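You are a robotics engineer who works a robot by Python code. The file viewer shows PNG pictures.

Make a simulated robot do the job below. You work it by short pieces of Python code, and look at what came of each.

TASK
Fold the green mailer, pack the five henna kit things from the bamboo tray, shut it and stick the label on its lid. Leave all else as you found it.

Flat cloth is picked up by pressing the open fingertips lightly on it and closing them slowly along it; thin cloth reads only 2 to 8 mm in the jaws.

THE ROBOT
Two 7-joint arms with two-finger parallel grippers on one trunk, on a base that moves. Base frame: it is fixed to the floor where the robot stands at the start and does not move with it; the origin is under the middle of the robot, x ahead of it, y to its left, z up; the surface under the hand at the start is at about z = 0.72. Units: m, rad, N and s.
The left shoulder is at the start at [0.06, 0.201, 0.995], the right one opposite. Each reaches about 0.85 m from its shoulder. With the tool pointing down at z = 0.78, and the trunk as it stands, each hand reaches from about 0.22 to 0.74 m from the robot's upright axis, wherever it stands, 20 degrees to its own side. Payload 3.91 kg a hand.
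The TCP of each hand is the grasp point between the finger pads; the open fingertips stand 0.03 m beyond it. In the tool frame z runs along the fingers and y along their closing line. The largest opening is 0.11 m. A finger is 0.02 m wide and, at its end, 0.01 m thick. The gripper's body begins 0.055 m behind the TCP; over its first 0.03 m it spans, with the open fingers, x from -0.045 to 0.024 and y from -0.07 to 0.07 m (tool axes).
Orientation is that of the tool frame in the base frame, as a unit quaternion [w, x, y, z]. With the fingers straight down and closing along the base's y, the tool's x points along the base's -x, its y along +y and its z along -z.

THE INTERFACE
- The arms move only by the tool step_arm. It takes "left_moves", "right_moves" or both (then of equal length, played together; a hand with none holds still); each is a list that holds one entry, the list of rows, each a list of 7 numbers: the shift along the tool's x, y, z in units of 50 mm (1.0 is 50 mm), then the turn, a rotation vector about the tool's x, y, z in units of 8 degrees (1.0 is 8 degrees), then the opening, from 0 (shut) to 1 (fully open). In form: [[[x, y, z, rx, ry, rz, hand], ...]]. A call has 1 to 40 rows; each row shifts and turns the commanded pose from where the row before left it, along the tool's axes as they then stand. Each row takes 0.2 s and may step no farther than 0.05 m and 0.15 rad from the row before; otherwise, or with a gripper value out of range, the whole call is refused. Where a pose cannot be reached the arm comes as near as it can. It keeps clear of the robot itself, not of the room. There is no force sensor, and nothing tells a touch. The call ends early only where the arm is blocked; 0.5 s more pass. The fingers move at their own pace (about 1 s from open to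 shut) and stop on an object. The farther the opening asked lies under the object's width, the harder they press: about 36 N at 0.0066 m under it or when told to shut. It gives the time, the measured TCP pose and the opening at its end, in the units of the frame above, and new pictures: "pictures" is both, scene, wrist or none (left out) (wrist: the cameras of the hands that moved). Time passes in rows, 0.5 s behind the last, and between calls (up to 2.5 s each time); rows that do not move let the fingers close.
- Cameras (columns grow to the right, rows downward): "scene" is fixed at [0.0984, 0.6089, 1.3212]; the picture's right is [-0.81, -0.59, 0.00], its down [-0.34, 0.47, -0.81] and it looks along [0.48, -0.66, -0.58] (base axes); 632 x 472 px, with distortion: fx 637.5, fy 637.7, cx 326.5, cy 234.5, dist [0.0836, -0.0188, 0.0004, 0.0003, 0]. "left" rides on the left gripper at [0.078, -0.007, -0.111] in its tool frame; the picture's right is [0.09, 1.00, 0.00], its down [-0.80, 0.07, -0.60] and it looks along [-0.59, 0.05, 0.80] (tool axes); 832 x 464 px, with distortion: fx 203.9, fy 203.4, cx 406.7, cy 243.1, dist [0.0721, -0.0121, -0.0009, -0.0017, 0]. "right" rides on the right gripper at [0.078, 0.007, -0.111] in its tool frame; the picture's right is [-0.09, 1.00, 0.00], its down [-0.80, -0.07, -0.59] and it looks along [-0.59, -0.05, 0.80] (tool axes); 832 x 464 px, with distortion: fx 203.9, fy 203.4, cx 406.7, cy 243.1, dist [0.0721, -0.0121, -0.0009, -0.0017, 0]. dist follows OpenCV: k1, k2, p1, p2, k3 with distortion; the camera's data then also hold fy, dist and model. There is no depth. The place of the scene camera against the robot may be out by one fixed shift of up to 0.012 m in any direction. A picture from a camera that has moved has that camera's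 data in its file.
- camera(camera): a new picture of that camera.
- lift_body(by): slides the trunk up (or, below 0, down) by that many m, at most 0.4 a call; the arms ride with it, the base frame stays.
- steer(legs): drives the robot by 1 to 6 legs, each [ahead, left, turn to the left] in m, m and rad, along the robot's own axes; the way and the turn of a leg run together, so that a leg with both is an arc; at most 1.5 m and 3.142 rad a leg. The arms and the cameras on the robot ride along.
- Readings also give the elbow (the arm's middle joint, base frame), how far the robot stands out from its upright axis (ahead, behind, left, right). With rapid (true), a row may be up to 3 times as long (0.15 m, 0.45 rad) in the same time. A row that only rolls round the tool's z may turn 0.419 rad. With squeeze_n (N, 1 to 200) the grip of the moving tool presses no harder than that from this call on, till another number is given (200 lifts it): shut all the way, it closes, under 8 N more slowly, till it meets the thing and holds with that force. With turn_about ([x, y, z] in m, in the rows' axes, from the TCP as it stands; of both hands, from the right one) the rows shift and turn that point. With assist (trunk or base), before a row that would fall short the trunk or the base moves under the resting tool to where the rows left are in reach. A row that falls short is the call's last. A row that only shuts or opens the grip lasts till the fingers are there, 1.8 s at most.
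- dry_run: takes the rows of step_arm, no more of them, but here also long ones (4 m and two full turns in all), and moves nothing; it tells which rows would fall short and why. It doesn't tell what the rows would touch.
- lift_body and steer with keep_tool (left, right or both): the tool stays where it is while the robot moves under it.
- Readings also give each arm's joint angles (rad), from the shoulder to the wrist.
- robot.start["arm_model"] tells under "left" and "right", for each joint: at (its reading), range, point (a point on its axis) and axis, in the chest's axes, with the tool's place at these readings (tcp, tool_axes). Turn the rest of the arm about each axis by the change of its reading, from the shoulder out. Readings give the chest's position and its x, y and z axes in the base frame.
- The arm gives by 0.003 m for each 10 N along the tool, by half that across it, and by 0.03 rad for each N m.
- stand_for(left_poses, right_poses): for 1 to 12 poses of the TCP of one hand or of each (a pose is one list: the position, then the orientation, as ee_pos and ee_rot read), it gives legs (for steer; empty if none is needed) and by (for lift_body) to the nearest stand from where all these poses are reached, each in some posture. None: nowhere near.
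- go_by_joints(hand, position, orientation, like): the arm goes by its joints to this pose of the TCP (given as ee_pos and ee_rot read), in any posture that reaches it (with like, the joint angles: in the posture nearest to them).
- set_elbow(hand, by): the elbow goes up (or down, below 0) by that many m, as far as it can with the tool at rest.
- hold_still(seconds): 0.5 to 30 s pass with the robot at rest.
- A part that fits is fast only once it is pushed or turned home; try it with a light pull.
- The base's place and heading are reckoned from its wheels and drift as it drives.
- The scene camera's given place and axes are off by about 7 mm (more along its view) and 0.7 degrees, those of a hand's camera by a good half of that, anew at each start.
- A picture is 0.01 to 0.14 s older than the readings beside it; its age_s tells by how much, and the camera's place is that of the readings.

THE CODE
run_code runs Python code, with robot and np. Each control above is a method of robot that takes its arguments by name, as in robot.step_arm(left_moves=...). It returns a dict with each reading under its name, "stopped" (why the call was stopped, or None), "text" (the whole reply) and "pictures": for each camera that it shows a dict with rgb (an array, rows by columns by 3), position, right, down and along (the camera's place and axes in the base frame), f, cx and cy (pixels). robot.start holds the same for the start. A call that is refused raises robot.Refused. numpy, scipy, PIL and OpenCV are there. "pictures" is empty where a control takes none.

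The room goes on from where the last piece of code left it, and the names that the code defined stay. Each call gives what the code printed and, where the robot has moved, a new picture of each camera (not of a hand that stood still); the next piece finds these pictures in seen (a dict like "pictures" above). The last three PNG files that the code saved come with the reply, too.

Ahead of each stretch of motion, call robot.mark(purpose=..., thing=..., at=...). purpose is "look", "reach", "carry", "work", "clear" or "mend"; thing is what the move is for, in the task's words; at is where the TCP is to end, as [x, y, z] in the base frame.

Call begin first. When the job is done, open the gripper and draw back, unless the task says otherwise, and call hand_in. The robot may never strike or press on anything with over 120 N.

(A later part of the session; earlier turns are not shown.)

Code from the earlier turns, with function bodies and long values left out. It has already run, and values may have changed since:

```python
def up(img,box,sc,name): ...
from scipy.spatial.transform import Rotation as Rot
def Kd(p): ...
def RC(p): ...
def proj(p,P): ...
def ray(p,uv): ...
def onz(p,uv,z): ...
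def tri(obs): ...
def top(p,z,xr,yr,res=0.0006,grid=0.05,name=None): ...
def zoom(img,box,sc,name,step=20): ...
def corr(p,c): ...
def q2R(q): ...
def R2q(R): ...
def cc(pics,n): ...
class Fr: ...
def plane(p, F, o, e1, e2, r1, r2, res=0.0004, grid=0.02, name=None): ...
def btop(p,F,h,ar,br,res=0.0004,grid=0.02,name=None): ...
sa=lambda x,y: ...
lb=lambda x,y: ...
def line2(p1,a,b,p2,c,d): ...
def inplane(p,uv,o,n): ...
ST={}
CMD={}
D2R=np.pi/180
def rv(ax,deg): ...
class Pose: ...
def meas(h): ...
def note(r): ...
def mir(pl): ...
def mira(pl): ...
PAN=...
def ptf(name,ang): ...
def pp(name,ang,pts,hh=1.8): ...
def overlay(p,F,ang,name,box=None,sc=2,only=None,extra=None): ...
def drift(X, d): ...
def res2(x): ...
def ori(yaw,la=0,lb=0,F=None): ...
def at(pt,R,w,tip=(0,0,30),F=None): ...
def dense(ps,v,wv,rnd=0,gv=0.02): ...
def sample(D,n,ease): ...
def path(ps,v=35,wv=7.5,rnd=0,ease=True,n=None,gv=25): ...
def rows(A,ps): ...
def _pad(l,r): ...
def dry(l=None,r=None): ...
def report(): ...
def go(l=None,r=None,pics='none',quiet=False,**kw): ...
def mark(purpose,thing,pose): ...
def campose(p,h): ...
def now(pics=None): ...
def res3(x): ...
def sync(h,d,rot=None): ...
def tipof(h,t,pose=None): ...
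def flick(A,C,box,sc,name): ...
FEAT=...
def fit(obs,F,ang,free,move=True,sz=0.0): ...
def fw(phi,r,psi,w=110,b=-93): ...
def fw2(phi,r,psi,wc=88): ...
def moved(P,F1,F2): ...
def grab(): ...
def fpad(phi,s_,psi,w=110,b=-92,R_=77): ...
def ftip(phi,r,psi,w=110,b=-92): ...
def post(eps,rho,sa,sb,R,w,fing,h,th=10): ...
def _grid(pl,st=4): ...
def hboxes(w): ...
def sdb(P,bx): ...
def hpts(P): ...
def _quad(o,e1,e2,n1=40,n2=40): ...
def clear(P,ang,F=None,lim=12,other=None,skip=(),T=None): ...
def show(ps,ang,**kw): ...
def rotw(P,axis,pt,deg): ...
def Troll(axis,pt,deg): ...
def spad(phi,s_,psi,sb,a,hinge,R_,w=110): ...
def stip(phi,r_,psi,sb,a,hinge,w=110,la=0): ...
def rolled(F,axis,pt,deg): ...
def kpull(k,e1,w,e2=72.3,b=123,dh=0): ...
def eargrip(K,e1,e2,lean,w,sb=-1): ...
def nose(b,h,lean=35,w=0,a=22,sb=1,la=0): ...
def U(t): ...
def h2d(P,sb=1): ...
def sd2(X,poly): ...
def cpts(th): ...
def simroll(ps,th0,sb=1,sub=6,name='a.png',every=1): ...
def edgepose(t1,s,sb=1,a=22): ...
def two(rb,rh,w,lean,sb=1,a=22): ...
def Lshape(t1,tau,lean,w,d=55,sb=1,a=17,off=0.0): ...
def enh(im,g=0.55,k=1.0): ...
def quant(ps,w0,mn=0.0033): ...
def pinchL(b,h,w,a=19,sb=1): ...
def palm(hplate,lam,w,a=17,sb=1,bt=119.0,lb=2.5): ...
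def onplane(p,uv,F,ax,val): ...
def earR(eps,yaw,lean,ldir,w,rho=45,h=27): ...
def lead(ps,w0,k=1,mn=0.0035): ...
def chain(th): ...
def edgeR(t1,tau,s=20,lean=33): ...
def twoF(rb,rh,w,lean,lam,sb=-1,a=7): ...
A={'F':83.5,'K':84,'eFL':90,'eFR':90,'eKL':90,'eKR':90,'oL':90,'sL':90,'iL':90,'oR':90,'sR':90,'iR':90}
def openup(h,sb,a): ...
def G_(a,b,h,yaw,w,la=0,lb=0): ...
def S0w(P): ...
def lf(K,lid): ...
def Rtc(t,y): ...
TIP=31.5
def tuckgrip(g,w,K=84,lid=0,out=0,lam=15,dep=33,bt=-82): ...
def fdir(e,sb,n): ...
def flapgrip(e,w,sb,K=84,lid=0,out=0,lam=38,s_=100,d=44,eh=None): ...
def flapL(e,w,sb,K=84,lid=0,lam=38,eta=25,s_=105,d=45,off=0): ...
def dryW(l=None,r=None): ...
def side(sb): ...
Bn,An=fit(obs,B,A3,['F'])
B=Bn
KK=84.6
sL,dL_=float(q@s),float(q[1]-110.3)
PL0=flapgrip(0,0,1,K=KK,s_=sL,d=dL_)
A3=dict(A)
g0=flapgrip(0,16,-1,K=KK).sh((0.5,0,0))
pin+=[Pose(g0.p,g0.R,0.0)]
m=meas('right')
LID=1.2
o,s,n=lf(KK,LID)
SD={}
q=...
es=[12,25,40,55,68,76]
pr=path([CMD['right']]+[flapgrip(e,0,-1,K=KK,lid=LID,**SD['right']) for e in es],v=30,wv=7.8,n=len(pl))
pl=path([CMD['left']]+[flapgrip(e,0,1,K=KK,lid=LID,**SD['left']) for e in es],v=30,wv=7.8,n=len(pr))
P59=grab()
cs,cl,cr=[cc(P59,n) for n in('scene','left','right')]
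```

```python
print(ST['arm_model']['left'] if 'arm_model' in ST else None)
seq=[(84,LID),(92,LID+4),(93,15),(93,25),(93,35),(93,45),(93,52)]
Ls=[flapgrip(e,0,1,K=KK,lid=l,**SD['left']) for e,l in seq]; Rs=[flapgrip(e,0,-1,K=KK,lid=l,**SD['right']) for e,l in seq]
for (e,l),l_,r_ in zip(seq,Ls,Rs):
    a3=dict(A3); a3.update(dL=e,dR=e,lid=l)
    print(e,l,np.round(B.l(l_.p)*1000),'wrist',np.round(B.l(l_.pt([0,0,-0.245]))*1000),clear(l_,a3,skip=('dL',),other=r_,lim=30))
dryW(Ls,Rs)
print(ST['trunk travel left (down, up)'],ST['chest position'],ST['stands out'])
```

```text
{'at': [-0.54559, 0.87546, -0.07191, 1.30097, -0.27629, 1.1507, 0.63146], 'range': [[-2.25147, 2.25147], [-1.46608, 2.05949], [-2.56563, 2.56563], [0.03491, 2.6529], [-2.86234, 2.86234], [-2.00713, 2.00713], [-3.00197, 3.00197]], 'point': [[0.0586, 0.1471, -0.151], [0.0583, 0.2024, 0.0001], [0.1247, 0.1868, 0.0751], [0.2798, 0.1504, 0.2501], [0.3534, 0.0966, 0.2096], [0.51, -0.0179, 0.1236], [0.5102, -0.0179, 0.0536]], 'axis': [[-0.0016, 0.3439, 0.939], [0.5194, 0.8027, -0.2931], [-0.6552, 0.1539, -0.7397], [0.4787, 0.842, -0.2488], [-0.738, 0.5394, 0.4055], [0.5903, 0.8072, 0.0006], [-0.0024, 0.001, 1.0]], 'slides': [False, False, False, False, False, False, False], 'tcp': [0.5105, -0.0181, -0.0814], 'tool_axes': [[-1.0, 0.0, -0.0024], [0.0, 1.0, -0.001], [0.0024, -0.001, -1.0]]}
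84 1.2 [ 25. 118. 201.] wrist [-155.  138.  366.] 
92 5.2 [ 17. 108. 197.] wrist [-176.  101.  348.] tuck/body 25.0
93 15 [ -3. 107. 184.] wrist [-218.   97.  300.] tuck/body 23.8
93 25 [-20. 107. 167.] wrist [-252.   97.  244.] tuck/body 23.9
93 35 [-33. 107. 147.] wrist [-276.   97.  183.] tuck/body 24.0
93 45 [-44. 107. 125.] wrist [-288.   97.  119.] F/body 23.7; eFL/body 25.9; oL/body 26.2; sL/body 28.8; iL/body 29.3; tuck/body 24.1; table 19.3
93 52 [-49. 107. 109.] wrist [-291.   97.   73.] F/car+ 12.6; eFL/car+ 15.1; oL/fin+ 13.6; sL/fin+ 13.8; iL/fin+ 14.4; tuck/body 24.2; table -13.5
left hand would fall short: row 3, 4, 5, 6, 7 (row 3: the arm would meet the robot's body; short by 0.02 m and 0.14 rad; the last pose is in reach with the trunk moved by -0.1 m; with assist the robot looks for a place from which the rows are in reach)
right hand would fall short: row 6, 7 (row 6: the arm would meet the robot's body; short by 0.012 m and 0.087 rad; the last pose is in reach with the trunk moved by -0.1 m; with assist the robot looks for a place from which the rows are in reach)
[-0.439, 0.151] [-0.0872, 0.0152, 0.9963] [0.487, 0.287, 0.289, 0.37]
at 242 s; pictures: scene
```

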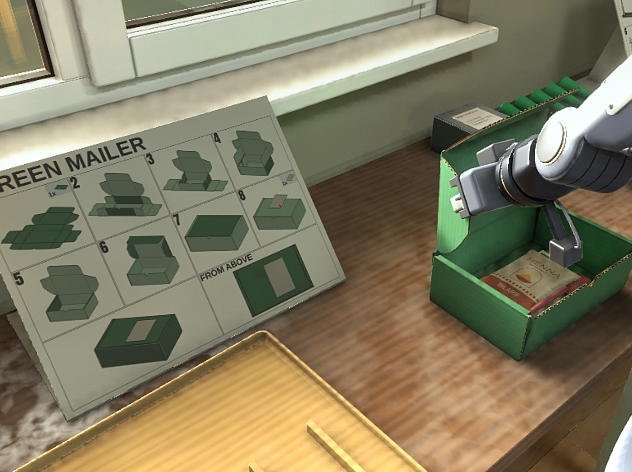

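```python
ER=39
def seqs(h,sb):
    kw=dict(K=KK,lid=LID)
    a=[CMD[h]]+[flapgrip(e,0,sb,**kw,**SD[h]) for e in (64,52,ER)]
    b=[flapgrip(ER,22,sb,**kw,**SD[h]),flapgrip(ER,30,sb,out=44,**kw,**SD[h])]
    c=[flapL(ER,54,sb,off=12,d=60,eta=-10,**kw),flapL(ER,54,sb,off=10,**kw)]
    return a,b,c
a3=dict(A3); a3.update(dL=ER,dR=ER,lid=LID)
aL,bL,cL=seqs('left',1); aR,bR,cR=seqs('right',-1)
for P in bL+cL: print('wp',np.round(B.l(P.p)*1000),np.round(B.l(P.pt([0,0,TIP/1000]))*1000),round(P.w*1000),getattr(P,'gap',None),clear(P,a3,lim=14))
pp_=path(bL+cL,v=30,wv=8,rnd=0.5)
for P in pp_: print(np.round(B.l(P.p)*1000),round(P.w*1000),clear(P,a3,lim=14))
for e in (39,50,60,70,80,90,93):
    for w in (54,50):
        P=flapL(e,w,1,K=KK,lid=LID); a4=dict(a3); a4.update(dL=e,dR=e)
        print(e,w,np.round(B.l(P.p)*1000),P.gap,clear(P,a4,lim=8))
```

```text
wp [ 51. 164. 200.] [ 65. 145. 179.] 22 None dL/tip- 10.7
wp [ 31. 191. 228.] [ 45. 172. 208.] 30 None 
wp [ 99. 199. 201.] [102. 175. 182.] 54 (33.1, 185.0, 97.9) dL/tip- 13.2
wp [119. 166. 200.] [107. 143. 181.] 54 (35.3, 127.0, 112.1) dL/tip- 11.8
[ 45. 171. 207.] 24 dL/tip- 11.7
[ 37. 188. 223.] 30 dL/tip- 13.5
[ 52. 194. 220.] 38 dL/tip- 4.5
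[ 70. 196. 213.] 44 dL/tip- -2.9
[ 87. 198. 206.] 50 dL/tip- 5.7
[ 99. 196. 202.] 54 dL/tip- 11.2
[105. 189. 201.] 54 dL/tip- 10.9
[109. 182. 201.] 54 dL/tip- 10.3
[114. 175. 200.] 54 dL/tip- 10.5
[117. 169. 200.] 54 dL/tip- 11.2
[119. 166. 200.] 54 dL/tip- 11.8
39 54 [111. 160. 201.] (27.5, 120.7, 112.1) dL/tip- 2.3
39 50 [110. 160. 201.] (23.9, 122.4, 112.1) dL/tip- 2.3
50 54 [104. 154. 201.] (19.9, 115.4, 112.1) dL/tip- 2.5
50 50 [102. 155. 201.] (16.3, 117.1, 112.1) dL/tip- 2.5
60 54 [ 98. 148. 202.] (14.0, 109.3, 112.1) dL/tip- 2.7
60 50 [ 96. 149. 202.] (10.4, 110.9, 112.1) dL/tip- 2.7
70 54 [ 94. 142. 202.] (9.6, 102.7, 112.1) dL/tip- 2.6
70 50 [ 92. 142. 202.] (6.0, 104.4, 112.1) lid/tip+ 7.9; dL/tip- 2.6
80 54 [ 90. 135. 202.] (6.5, 96.0, 112.1) dL/tip- 2.9
80 50 [ 89. 136. 202.] (2.8, 97.7, 112.1) lid/tip+ 4.8; dL/tip- 2.9
90 54 [ 88. 128. 202.] (4.4, 88.7, 112.1) lid/tip+ 6.4; dL/tip- 2.8
90 50 [ 87. 129. 202.] (0.8, 90.4, 112.1) lid/tip+ 3.1; dL/tip- 2.8
93 54 [ 88. 125. 202.] (4.1, 86.4, 112.1) lid/tip+ 6.1; dL/tip- 2.6
93 50 [ 86. 126. 202.] (0.4, 88.1, 112.1) lid/tip+ 2.6; dL/tip- 2.6
at 242 s; pictures: none, as the robot has not moved
```

```python
def seqs(h,sb):
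    kw=dict(K=KK,lid=LID)
    a=[CMD[h]]+[flapgrip(e,0,sb,**kw,**SD[h]) for e in (64,52,ER)]
    b=[flapgrip(ER,20,sb,**kw,**SD[h]),flapgrip(ER,24,sb,out=48,**kw,**SD[h])]
    c=[flapL(ER,44,sb,off=8,d=80,eta=-12,s_=112,**kw),flapL(ER,56,sb,off=12,d=58,eta=12,**kw),flapL(ER,56,sb,off=9,**kw)]
    return a,b,c
aL,bL,cL=seqs('left',1); aR,bR,cR=seqs('right',-1)
qL=path(bL+cL,v=32,wv=8,rnd=0.5); qR=path(bR+cR,v=32,wv=8,rnd=0.5,n=len(qL))
for P,Q in zip(qL,qR): print(np.round(B.l(P.p)*1000),round(P.w*1000),clear(P,a3,lim=14),'|',clear(Q,a3,lim=14))
uL=path(aL,v=30,wv=8); uR=path(aR,v=30,wv=8,n=len(uL))
print(len(uL),len(uR),len(qL),len(qR))
pushL=[flapL(e,w,1,K=KK,lid=LID) for e,w in((45,56),(60,55),(75,53),(93,51))]; pushR=[flapL(e,w,-1,K=KK,lid=LID) for e,w in((45,56),(60,55),(75,53),(93,51))]
lowL=[flapL(93,51,1,K=KK,lid=l,lam=la) for l,la in((15,33),(30,28),(45,21),(58,15))]; lowR=[flapL(93,51,-1,K=KK,lid=l,lam=la) for l,la in((15,33),(30,28),(45,21),(58,15))]
dryW(uL+qL+pushL+lowL,uR+qR+pushR+lowR)
```

```text
[ 45. 172. 208.] 21 dL/tip- 10.1 | dR/tip+ 10.1
[ 35. 189. 225.] 24 dL/tip- 13.4 | dR/tip+ 13.4
[ 45. 199. 224.] 30 dL/tip- 12.4 | dR/tip+ 12.4
[ 59. 205. 218.] 36 dL/tip- 9.5 | dR/tip+ 9.6
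[ 72. 209. 213.] 42 dL/tip- 9.9 | dR/tip+ 9.9
[ 84. 207. 208.] 46 dL/tip- 10.3 | dR/tip+ 10.3
[ 94. 199. 205.] 50 dL/tip- 9.9 | dR/tip+ 9.9
[105. 190. 202.] 54 dL/tip- 11.7 | dR/tip+ 11.7
[113. 180. 201.] 56 dL/tip- 12.2 | dR/tip+ 12.2
[117. 170. 200.] 56 dL/tip- 11.3 | dR/tip+ 11.3
[119. 165. 200.] 56 dL/tip- 10.8 | dR/tip+ 10.8
7 7 11 11
every row is in reach
at 242 s; pictures: scene
```

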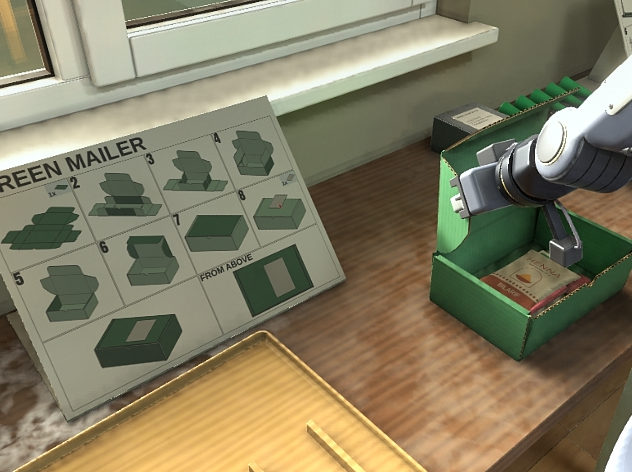

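```python
wL=path([bL[0],bL[1]],v=25,n=3); wR=path([bR[0],bR[1]],v=25,n=len(wL))
wL=[Pose(P.p,P.R,0.024) for P in [bL[0]]+wL]; wR=[Pose(P.p,P.R,0.024) for P in [bR[0]]+wR]
mark('clear','dust flaps of the green mailer',wL[-1])
go(l=uL+wL,r=uR+wR)
print('elbows',np.round(B.l(np.array(ST['left_elbow']))*1000),np.round(B.l(np.array(ST['right_elbow']))*1000))
P60=grab()
cs,cl,cr=[cc(P60,n) for n in('scene','left','right')]
overlay(cs,B,a3,'o_scene.png',box=(380,100,632,390),sc=4)
overlay(cl,B,a3,'o_left.png',box=(160,0,560,330),sc=3.3)
overlay(cr,B,a3,'o_right.png',box=(260,0,660,330),sc=3.3)
```

```text
t 244.6 rows 11
left tcp [ 30.  191.8 231.5] err [ 1.  -1.6  0.7] rot err [ 0.07 -0.2   0.38] w 24.1/24.0 [-0.578, 0.211, -0.885, 2.21, 1.171, 0.665, -2.051]
right tcp [  31.8 -193.1  233.6] err [ 1.6 -0.9  0.5] rot err [ 0.04 -0.14  0.14] w 24.3/24.0 [1.253, 0.616, 1.288, 1.969, -0.239, 0.593, -1.004]
elbows [-268.  315.  599.] [-332. -429.  469.]
at 245 s; pictures: scene, right, left, o_scene.png, o_left.png, o_right.png
```

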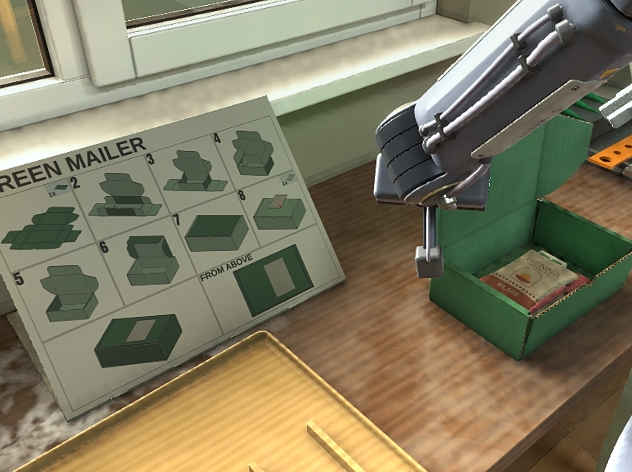

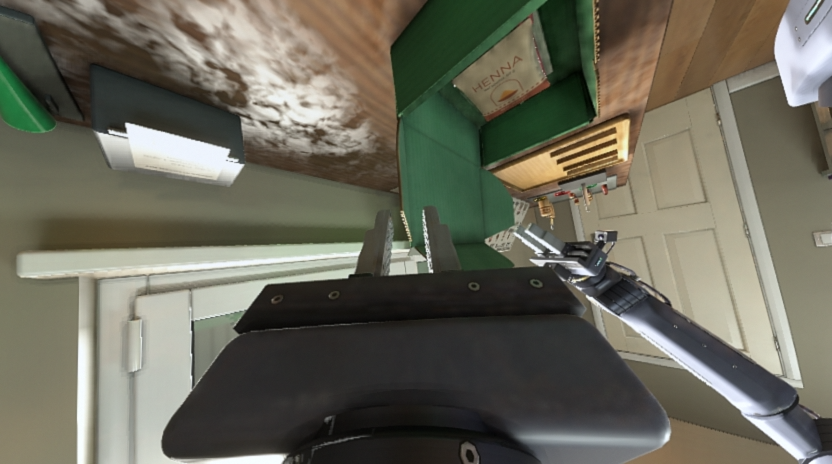

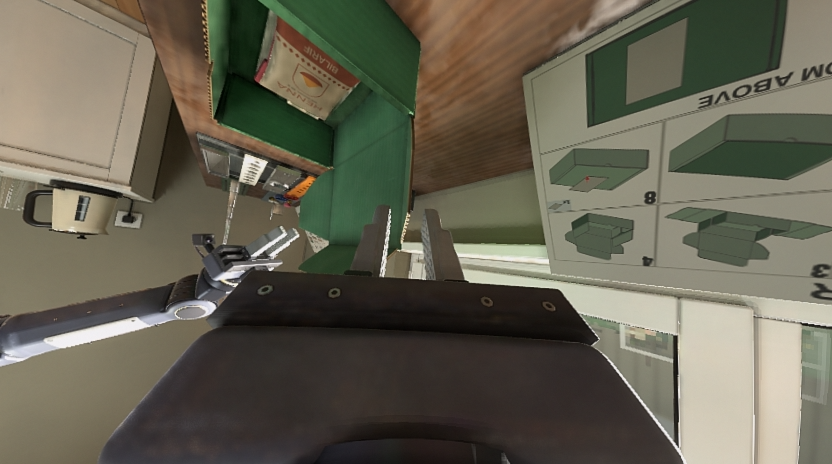

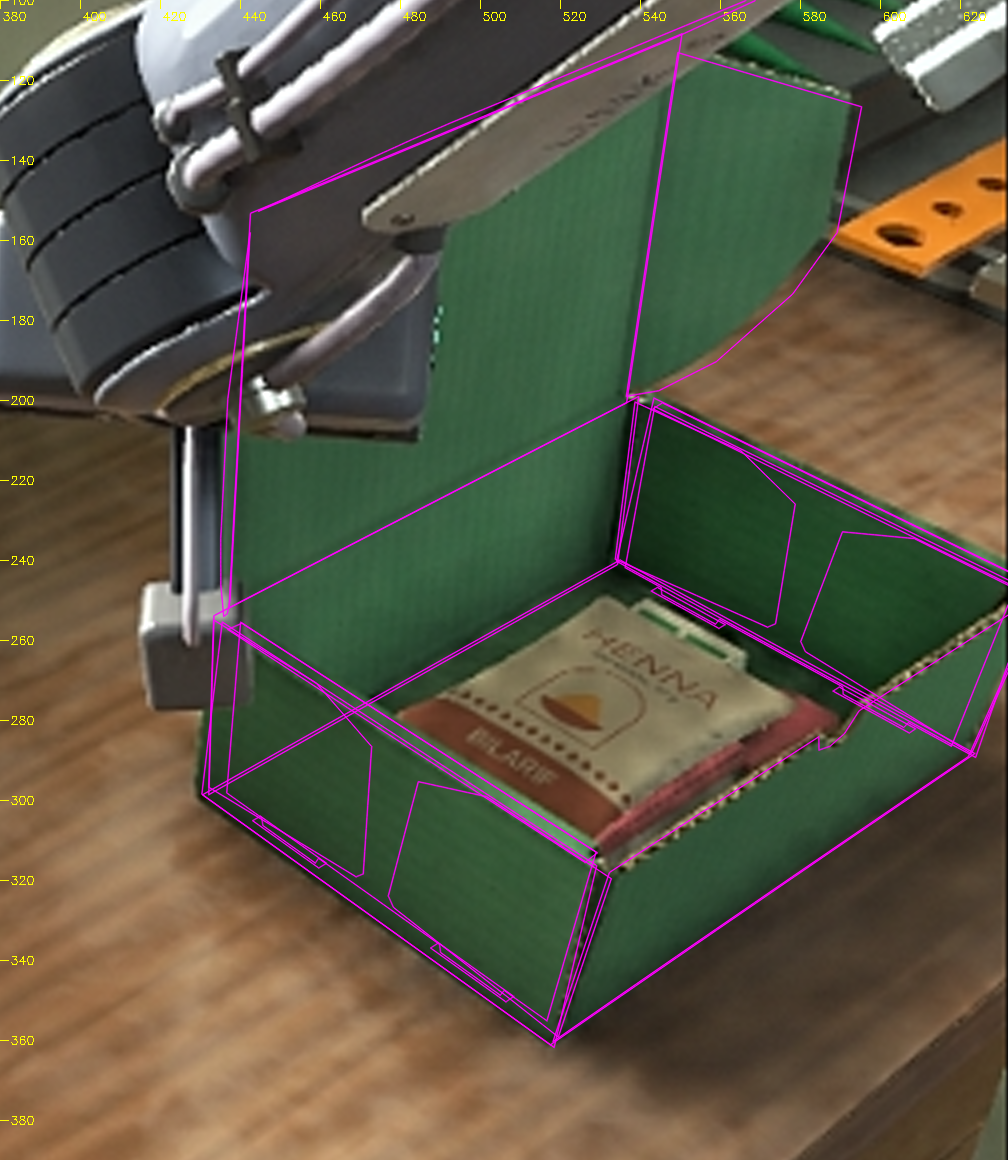

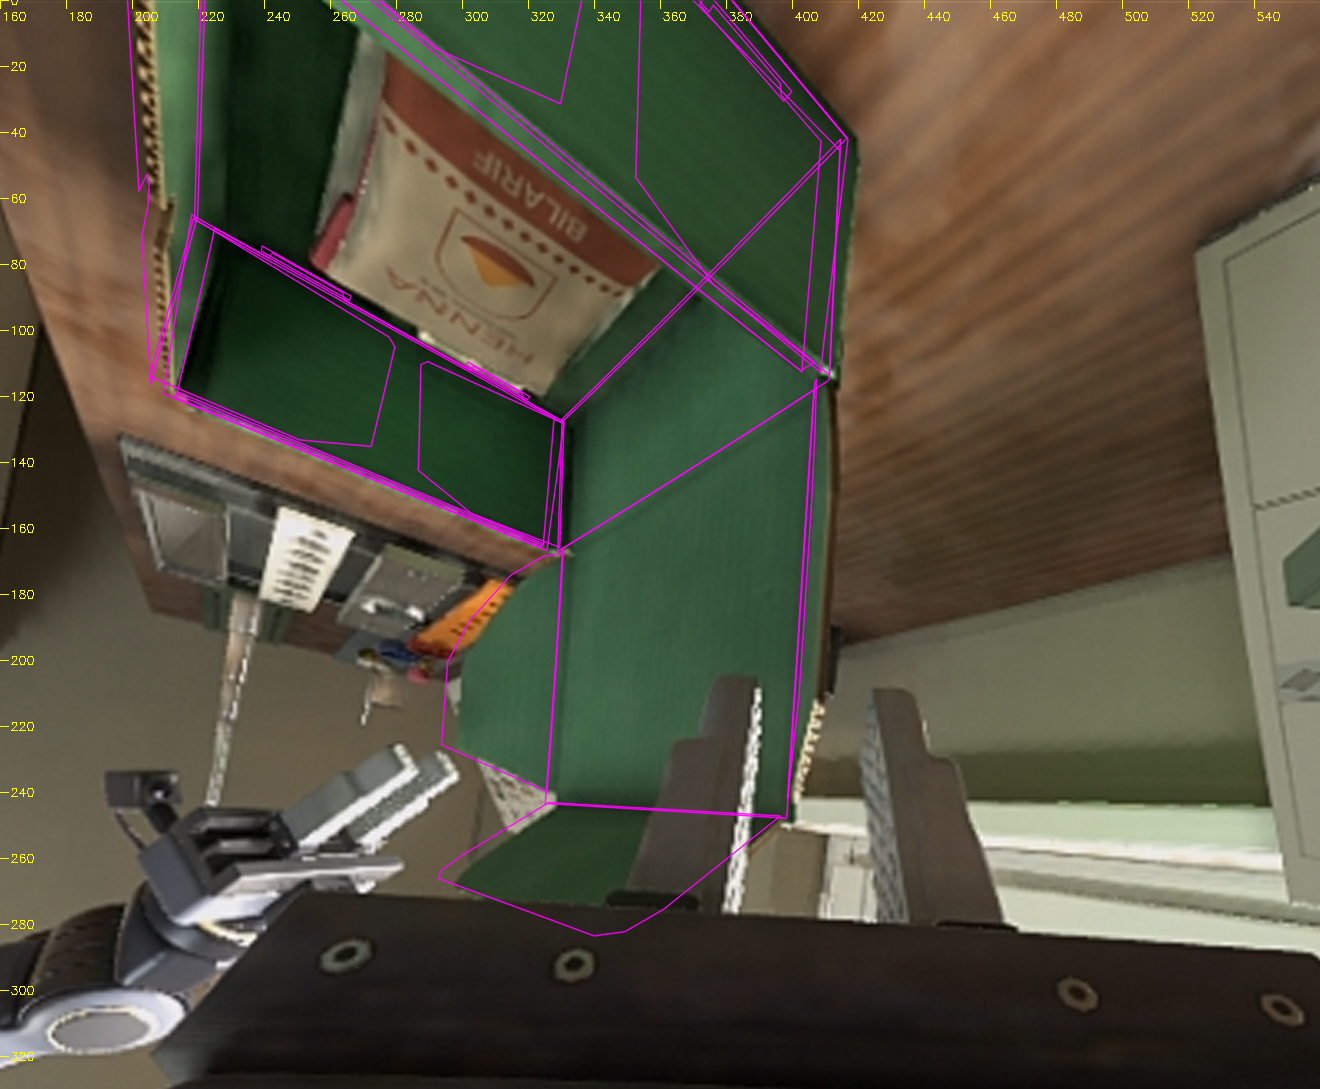

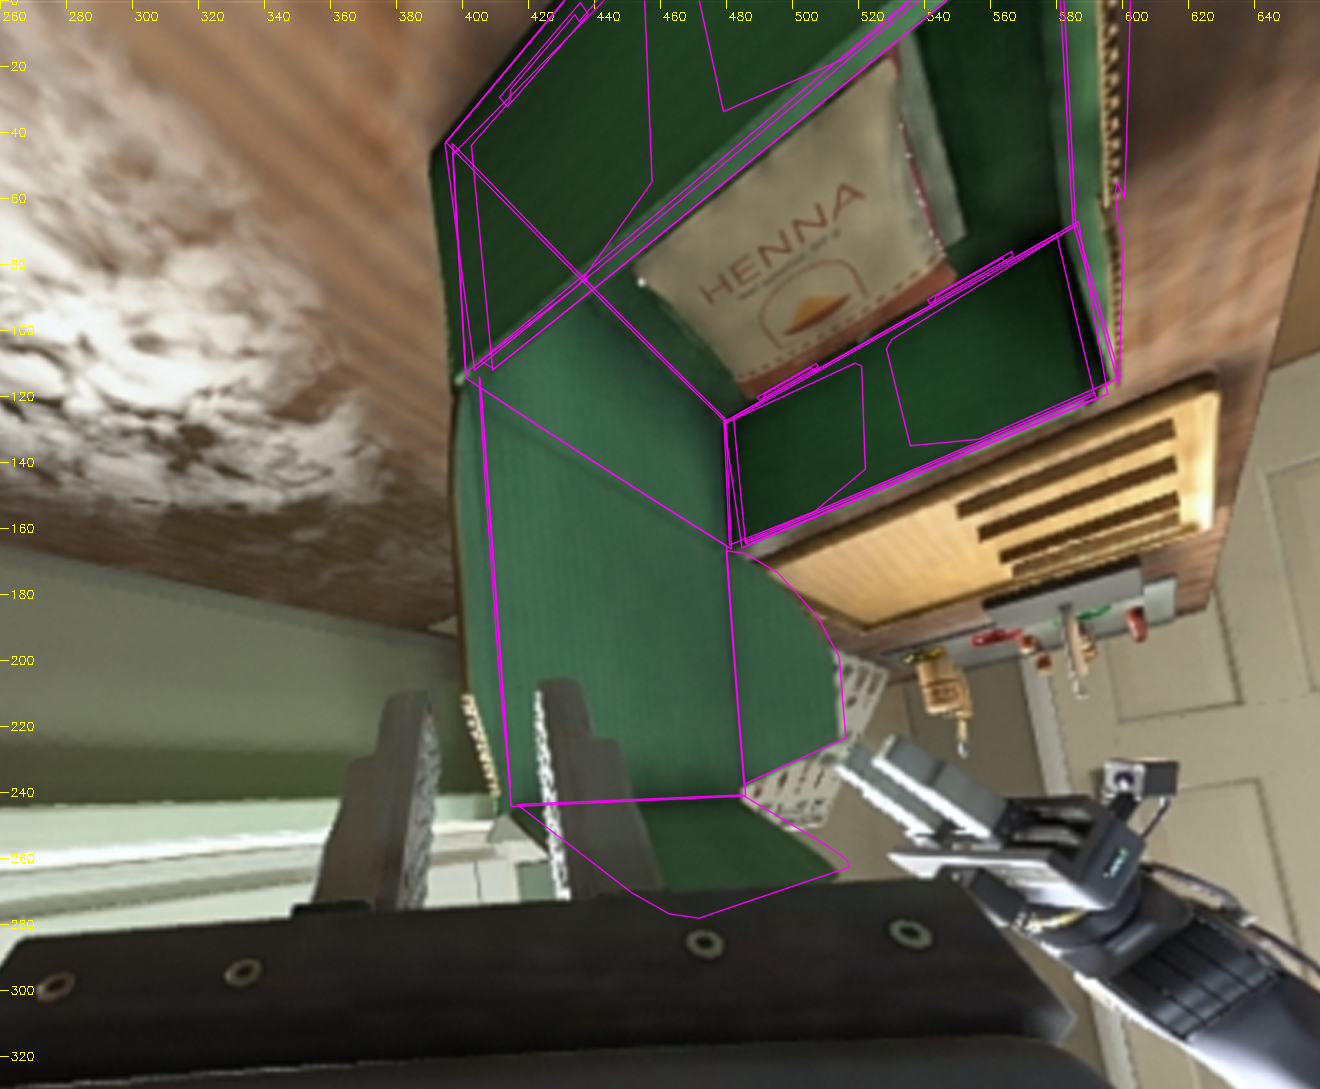

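```python
print(FEAT['dL1'],FEAT['dL0'],PAN['dL'][3])
d1=FEAT['dL1'][1]; d1r=(d1[0],-d1[1])
obs=[(cl,'dL1',(408,212.5)),(cr,'dL1',(514.5,222)),(cr,('dR',d1r),(401.5,211.5)),(cs,('dR',d1r),(592,124)),(cl,('dR',d1r),(299,225)),
     (cl,('lid',(306,110)),(398.5,248)),(cl,('lid',(306,-110)),(328,243)),(cr,('lid',(306,110)),(485,241)),(cr,('lid',(306,-110)),(411.5,245))]
_,a5=fit(obs,B,a3,['lid','dL','dR'],move=False)
```

```text
('dL', (275, 178)) ('dL', (299, 110)) [(158, 110), (299, 110), (275, 178), (225, 178), (200, 166), (172, 142), (160, 122)]
shift [0. 0. 0. 0.] {'F': 86.0, 'K': 84.6, 'eFL': 90.0, 'eFR': 90.0, 'eKL': 90.0, 'eKR': 90.0, 'oL': 90.0, 'sL': 90.0, 'iL': 90.0, 'oR': 90.0, 'sR': 90.0, 'iR': 90.0, 'lid': -0.1, 'tuck': 54.0, 'dL': 36.5, 'dR': 33.2} res [0.3 2.5 2.5 0.2 2.1 1.9 1.2 0.9 1.2]
at 245 s; pictures: none, as the robot has not moved
```

```python
LID=0; EL={'left':36.5,'right':33.2}
a3.update(lid=0,dL=36.5,dR=33.2)
def swing(h,sb):
    kw=dict(K=KK,lid=LID); e=EL[h]
    return [CMD[h],flapL(e,44,sb,off=8,d=80,eta=-12,s_=112,**kw),flapL(e,56,sb,off=12,d=58,eta=12,**kw),flapL(e,56,sb,off=8,**kw)]
qL=path(swing('left',1),v=32,wv=8,rnd=0.5); qR=path(swing('right',-1),v=32,wv=8,rnd=0.5,n=len(qL)); qL=path(swing('left',1),v=32,wv=8,rnd=0.5,n=len(qR))
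qL=quant(qL,0.024); qR=quant(qR,0.024)
ok=True
for P,Q in zip(qL,qR): print(np.round(B.l(P.p)*1000),round(P.w*1000),clear(P,a3,lim=14),'|',clear(Q,a3,lim=14))
mark('reach','dust flaps of the green mailer',qL[-1])
go(l=qL,r=qR)
print('elbows',np.round(B.l(np.array(ST['left_elbow']))*1000),np.round(B.l(np.array(ST['right_elbow']))*1000))
P61=grab()
cs,cl,cr=[cc(P61,n) for n in('scene','left','right')]
overlay(cs,B,a3,'o_scene.png',box=(380,100,632,390),sc=4)
overlay(cl,B,a3,'o_left.png',box=(160,0,560,330),sc=3.3)
overlay(cr,B,a3,'o_right.png',box=(260,0,660,330),sc=3.3)
```

```text
[ 35. 196. 228.] 24  | 
[ 48. 201. 223.] 31 dL/tip- 12.8 | dR/tip+ 13.8
[ 64. 206. 218.] 37 dL/tip- 8.8 | dR/tip+ 8.3
[ 78. 211. 212.] 42 dL/tip- 9.6 | dR/tip+ 8.8
[ 90. 208. 208.] 47 dL/tip- 10.0 | dR/tip+ 9.8
[100. 200. 205.] 50 dL/tip- 10.0 | dR/tip+ 10.0
[110. 191. 202.] 56 dL/tip- 11.0 | dR/tip+ 10.9
[117. 180. 200.] 56 dL/tip- 11.8 | dR/tip+ 11.8
[121. 170. 199.] 56 dL/tip- 10.6 | dR/tip+ 10.4
[123. 165. 199.] 56 dL/tip- 9.8 | dR/tip+ 9.7
t 247.1 rows 10
left tcp [121.8 162.3 197.3] err [-1.3 -2.6 -1.9] rot err [ 0.13 -0.08  0.27] w 56.3/56.0 [-0.145, 0.937, -0.609, 1.183, 0.836, 1.73, -2.314]
right tcp [ 126.7 -166.4  199. ] err [ 0.9 -0.7  0.1] rot err [ 0.12  0.3  -0.05] w 56.0/56.0 [0.487, 1.248, 1.098, 0.813, -0.436, 1.843, -1.686]
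elbows [-62. 253. 478.] [-107. -359.  325.]
at 247 s; pictures: scene, right, left, o_scene.png, o_left.png, o_right.png
```

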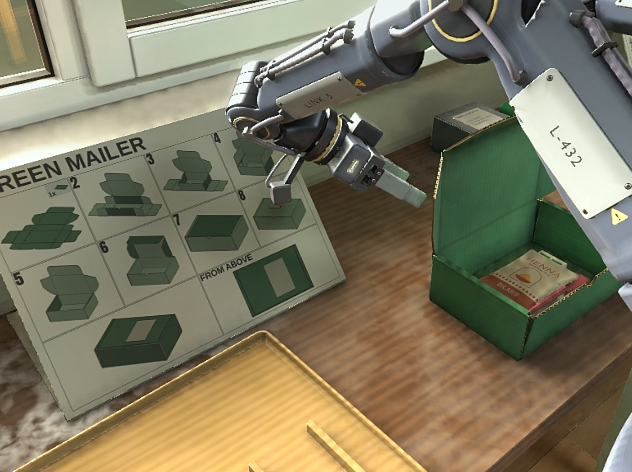

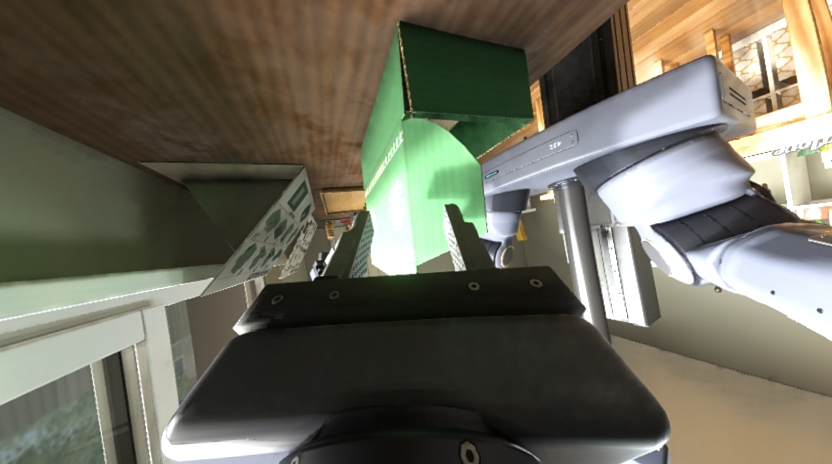

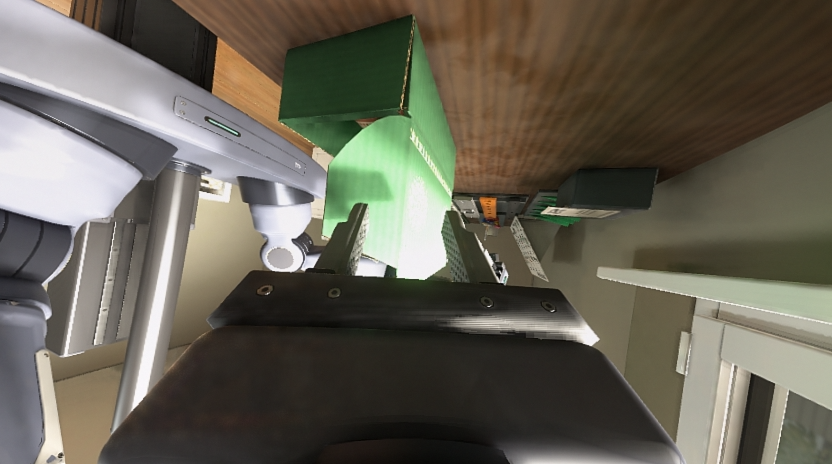

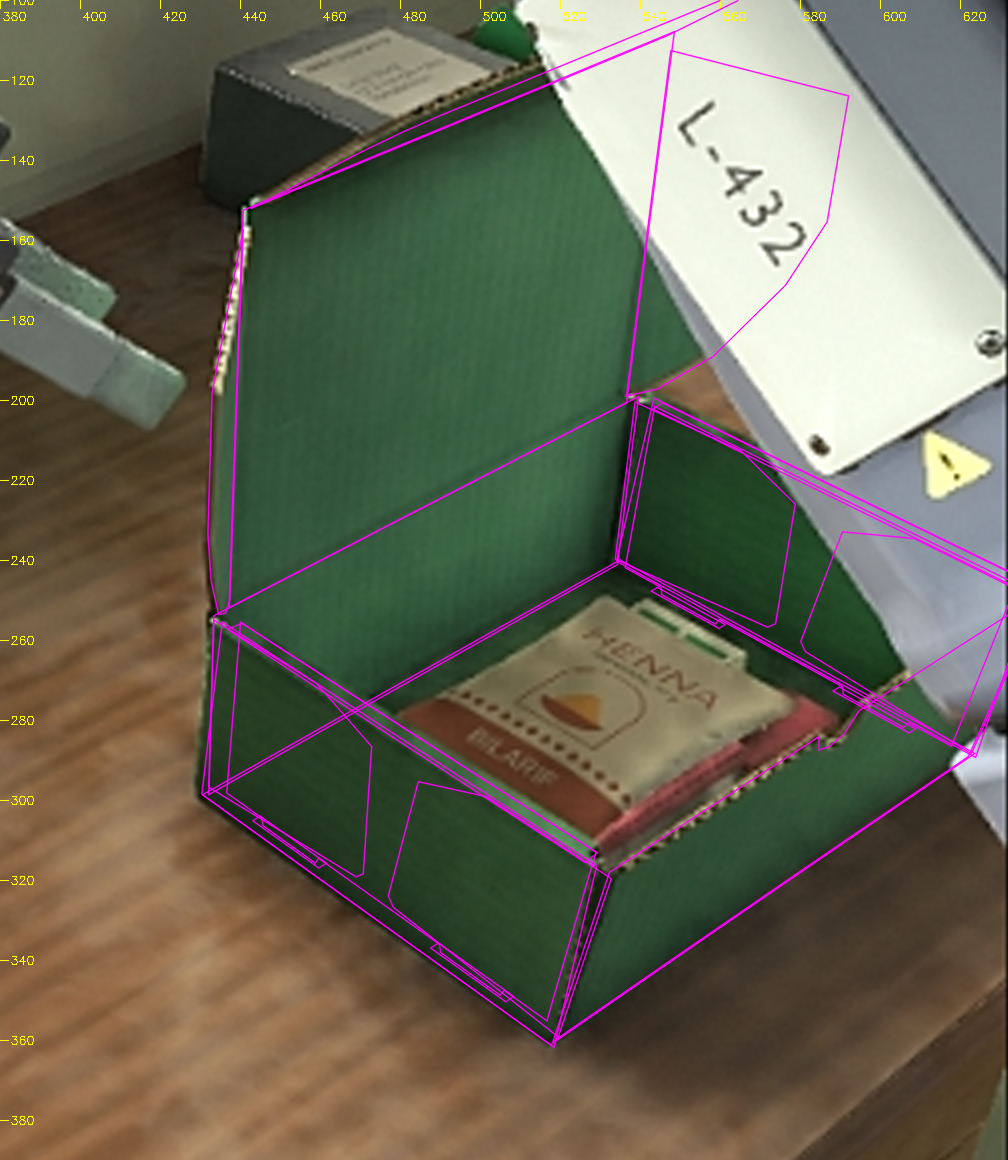

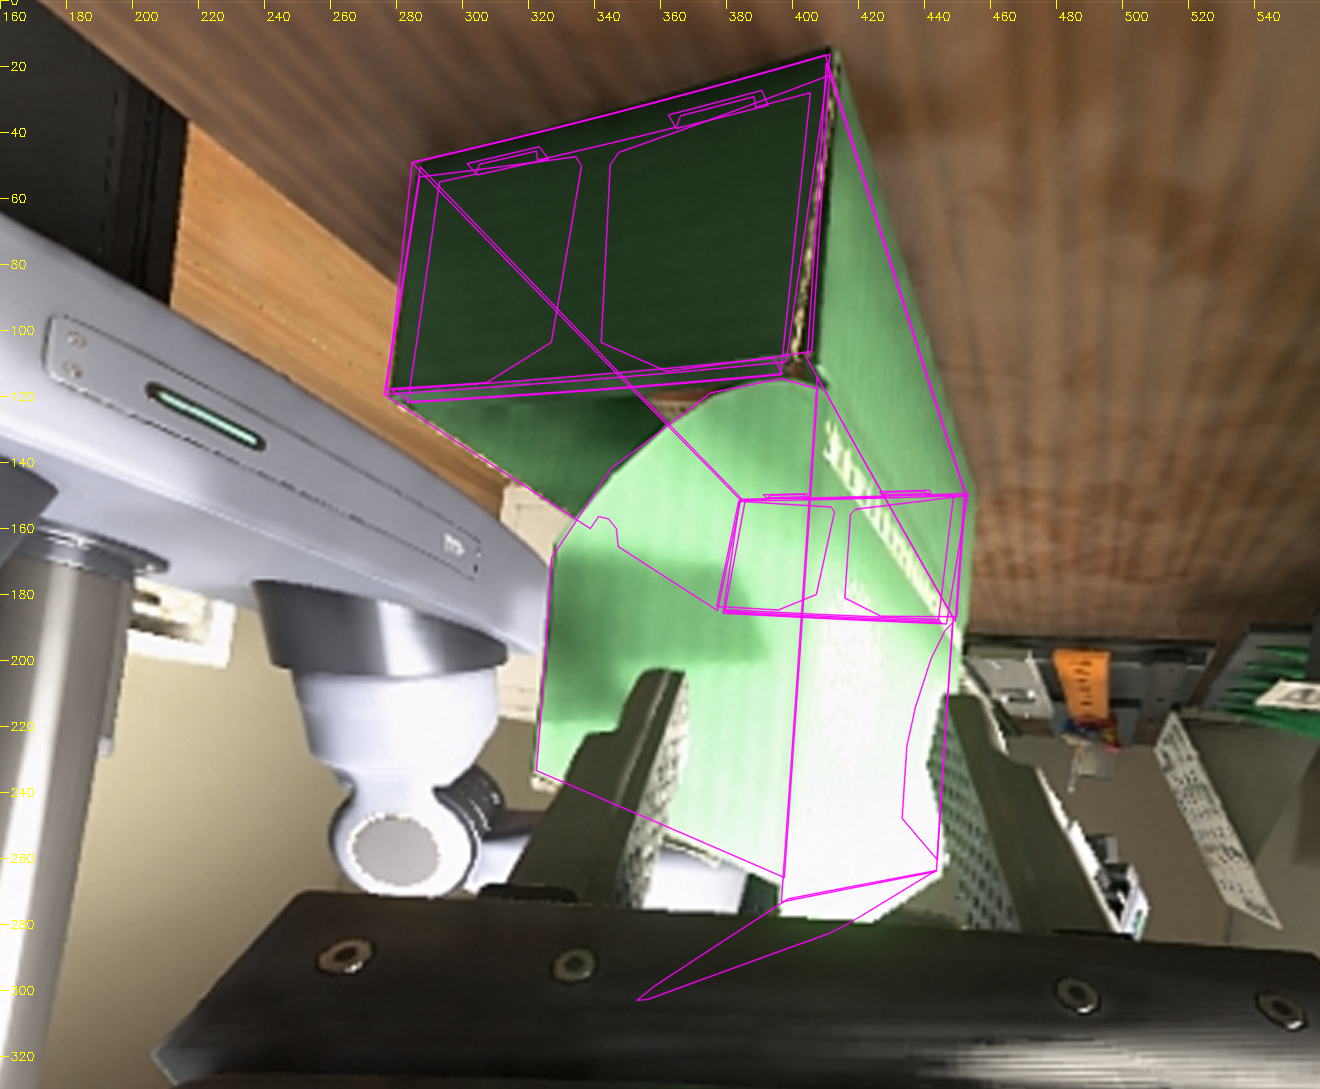

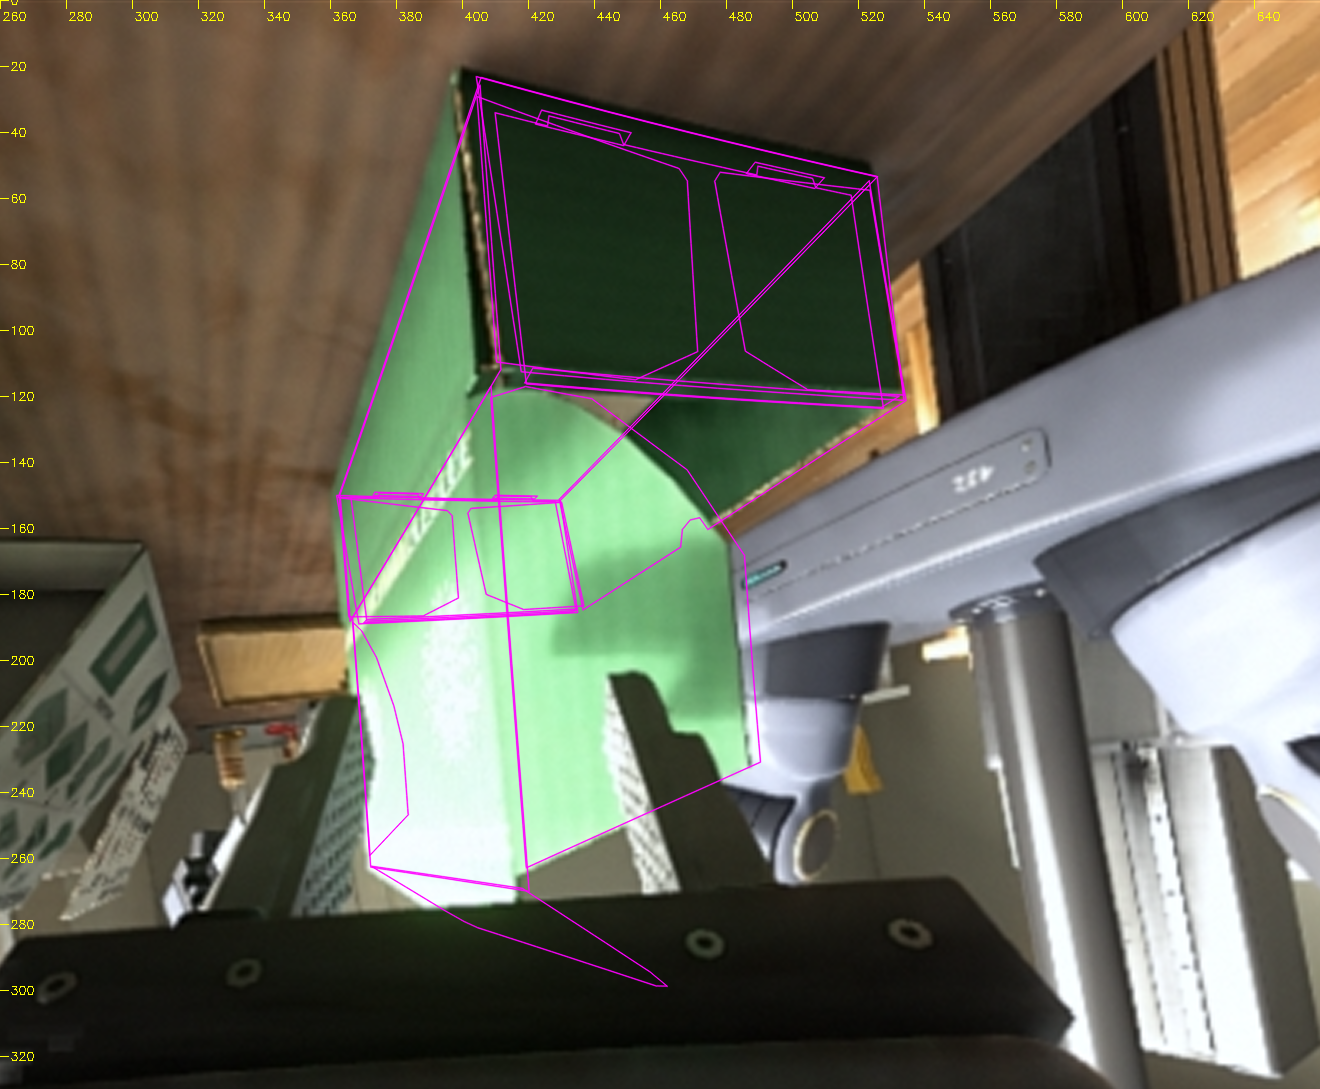

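```python
for h in('left','right'):
    m=meas(h); CMD[h]=Pose(m.p,CMD[h].R,CMD[h].w)
def push(h,sb):
    kw=dict(K=KK,lid=LID); e0=EL[h]
    return [CMD[h]]+[flapL(e,51,sb,**kw) for e in np.linspace(e0,95,8)]
pl=path(push('left',1),v=8); pr=path(push('right',-1),v=8,n=len(pl)); pl=path(push('left',1),v=8,n=len(pr))
pl=[Pose(P.p,P.R,0.051) for P in pl]; pr=[Pose(P.p,P.R,0.051) for P in pr]
print(len(pl),len(pr))
mark('work','dust flaps of the green mailer',pl[-1])
go(l=pl,r=pr)
P62=grab()
cs,cl,cr=[cc(P62,n) for n in('scene','left','right')]
a3.update(dL=95,dR=95)
overlay(cs,B,a3,'o_scene.png',box=(380,100,632,390),sc=4)
overlay(cl,B,a3,'o_left.png',box=(160,0,560,330),sc=3.3)
overlay(cr,B,a3,'o_right.png',box=(260,0,660,330),sc=3.3)
```

```text
10 10
t 249.5 rows 10
left tcp [ 88.8 126.5 203.5] err [-0.4  2.   1.1] rot err [0.29 0.06 0.17] w 51.2/51.0 [-0.26, 0.866, -0.616, 1.361, 0.845, 1.634, -2.316]
right tcp [  90.  -125.1  203.5] err [ 0.8 -0.7  1.1] rot err [0.06 0.4  0.28] w 51.2/51.0 [0.569, 1.194, 1.145, 1.117, -0.414, 1.665, -1.576]
at 250 s; pictures: scene, right, left, o_scene.png, o_left.png, o_right.png
```

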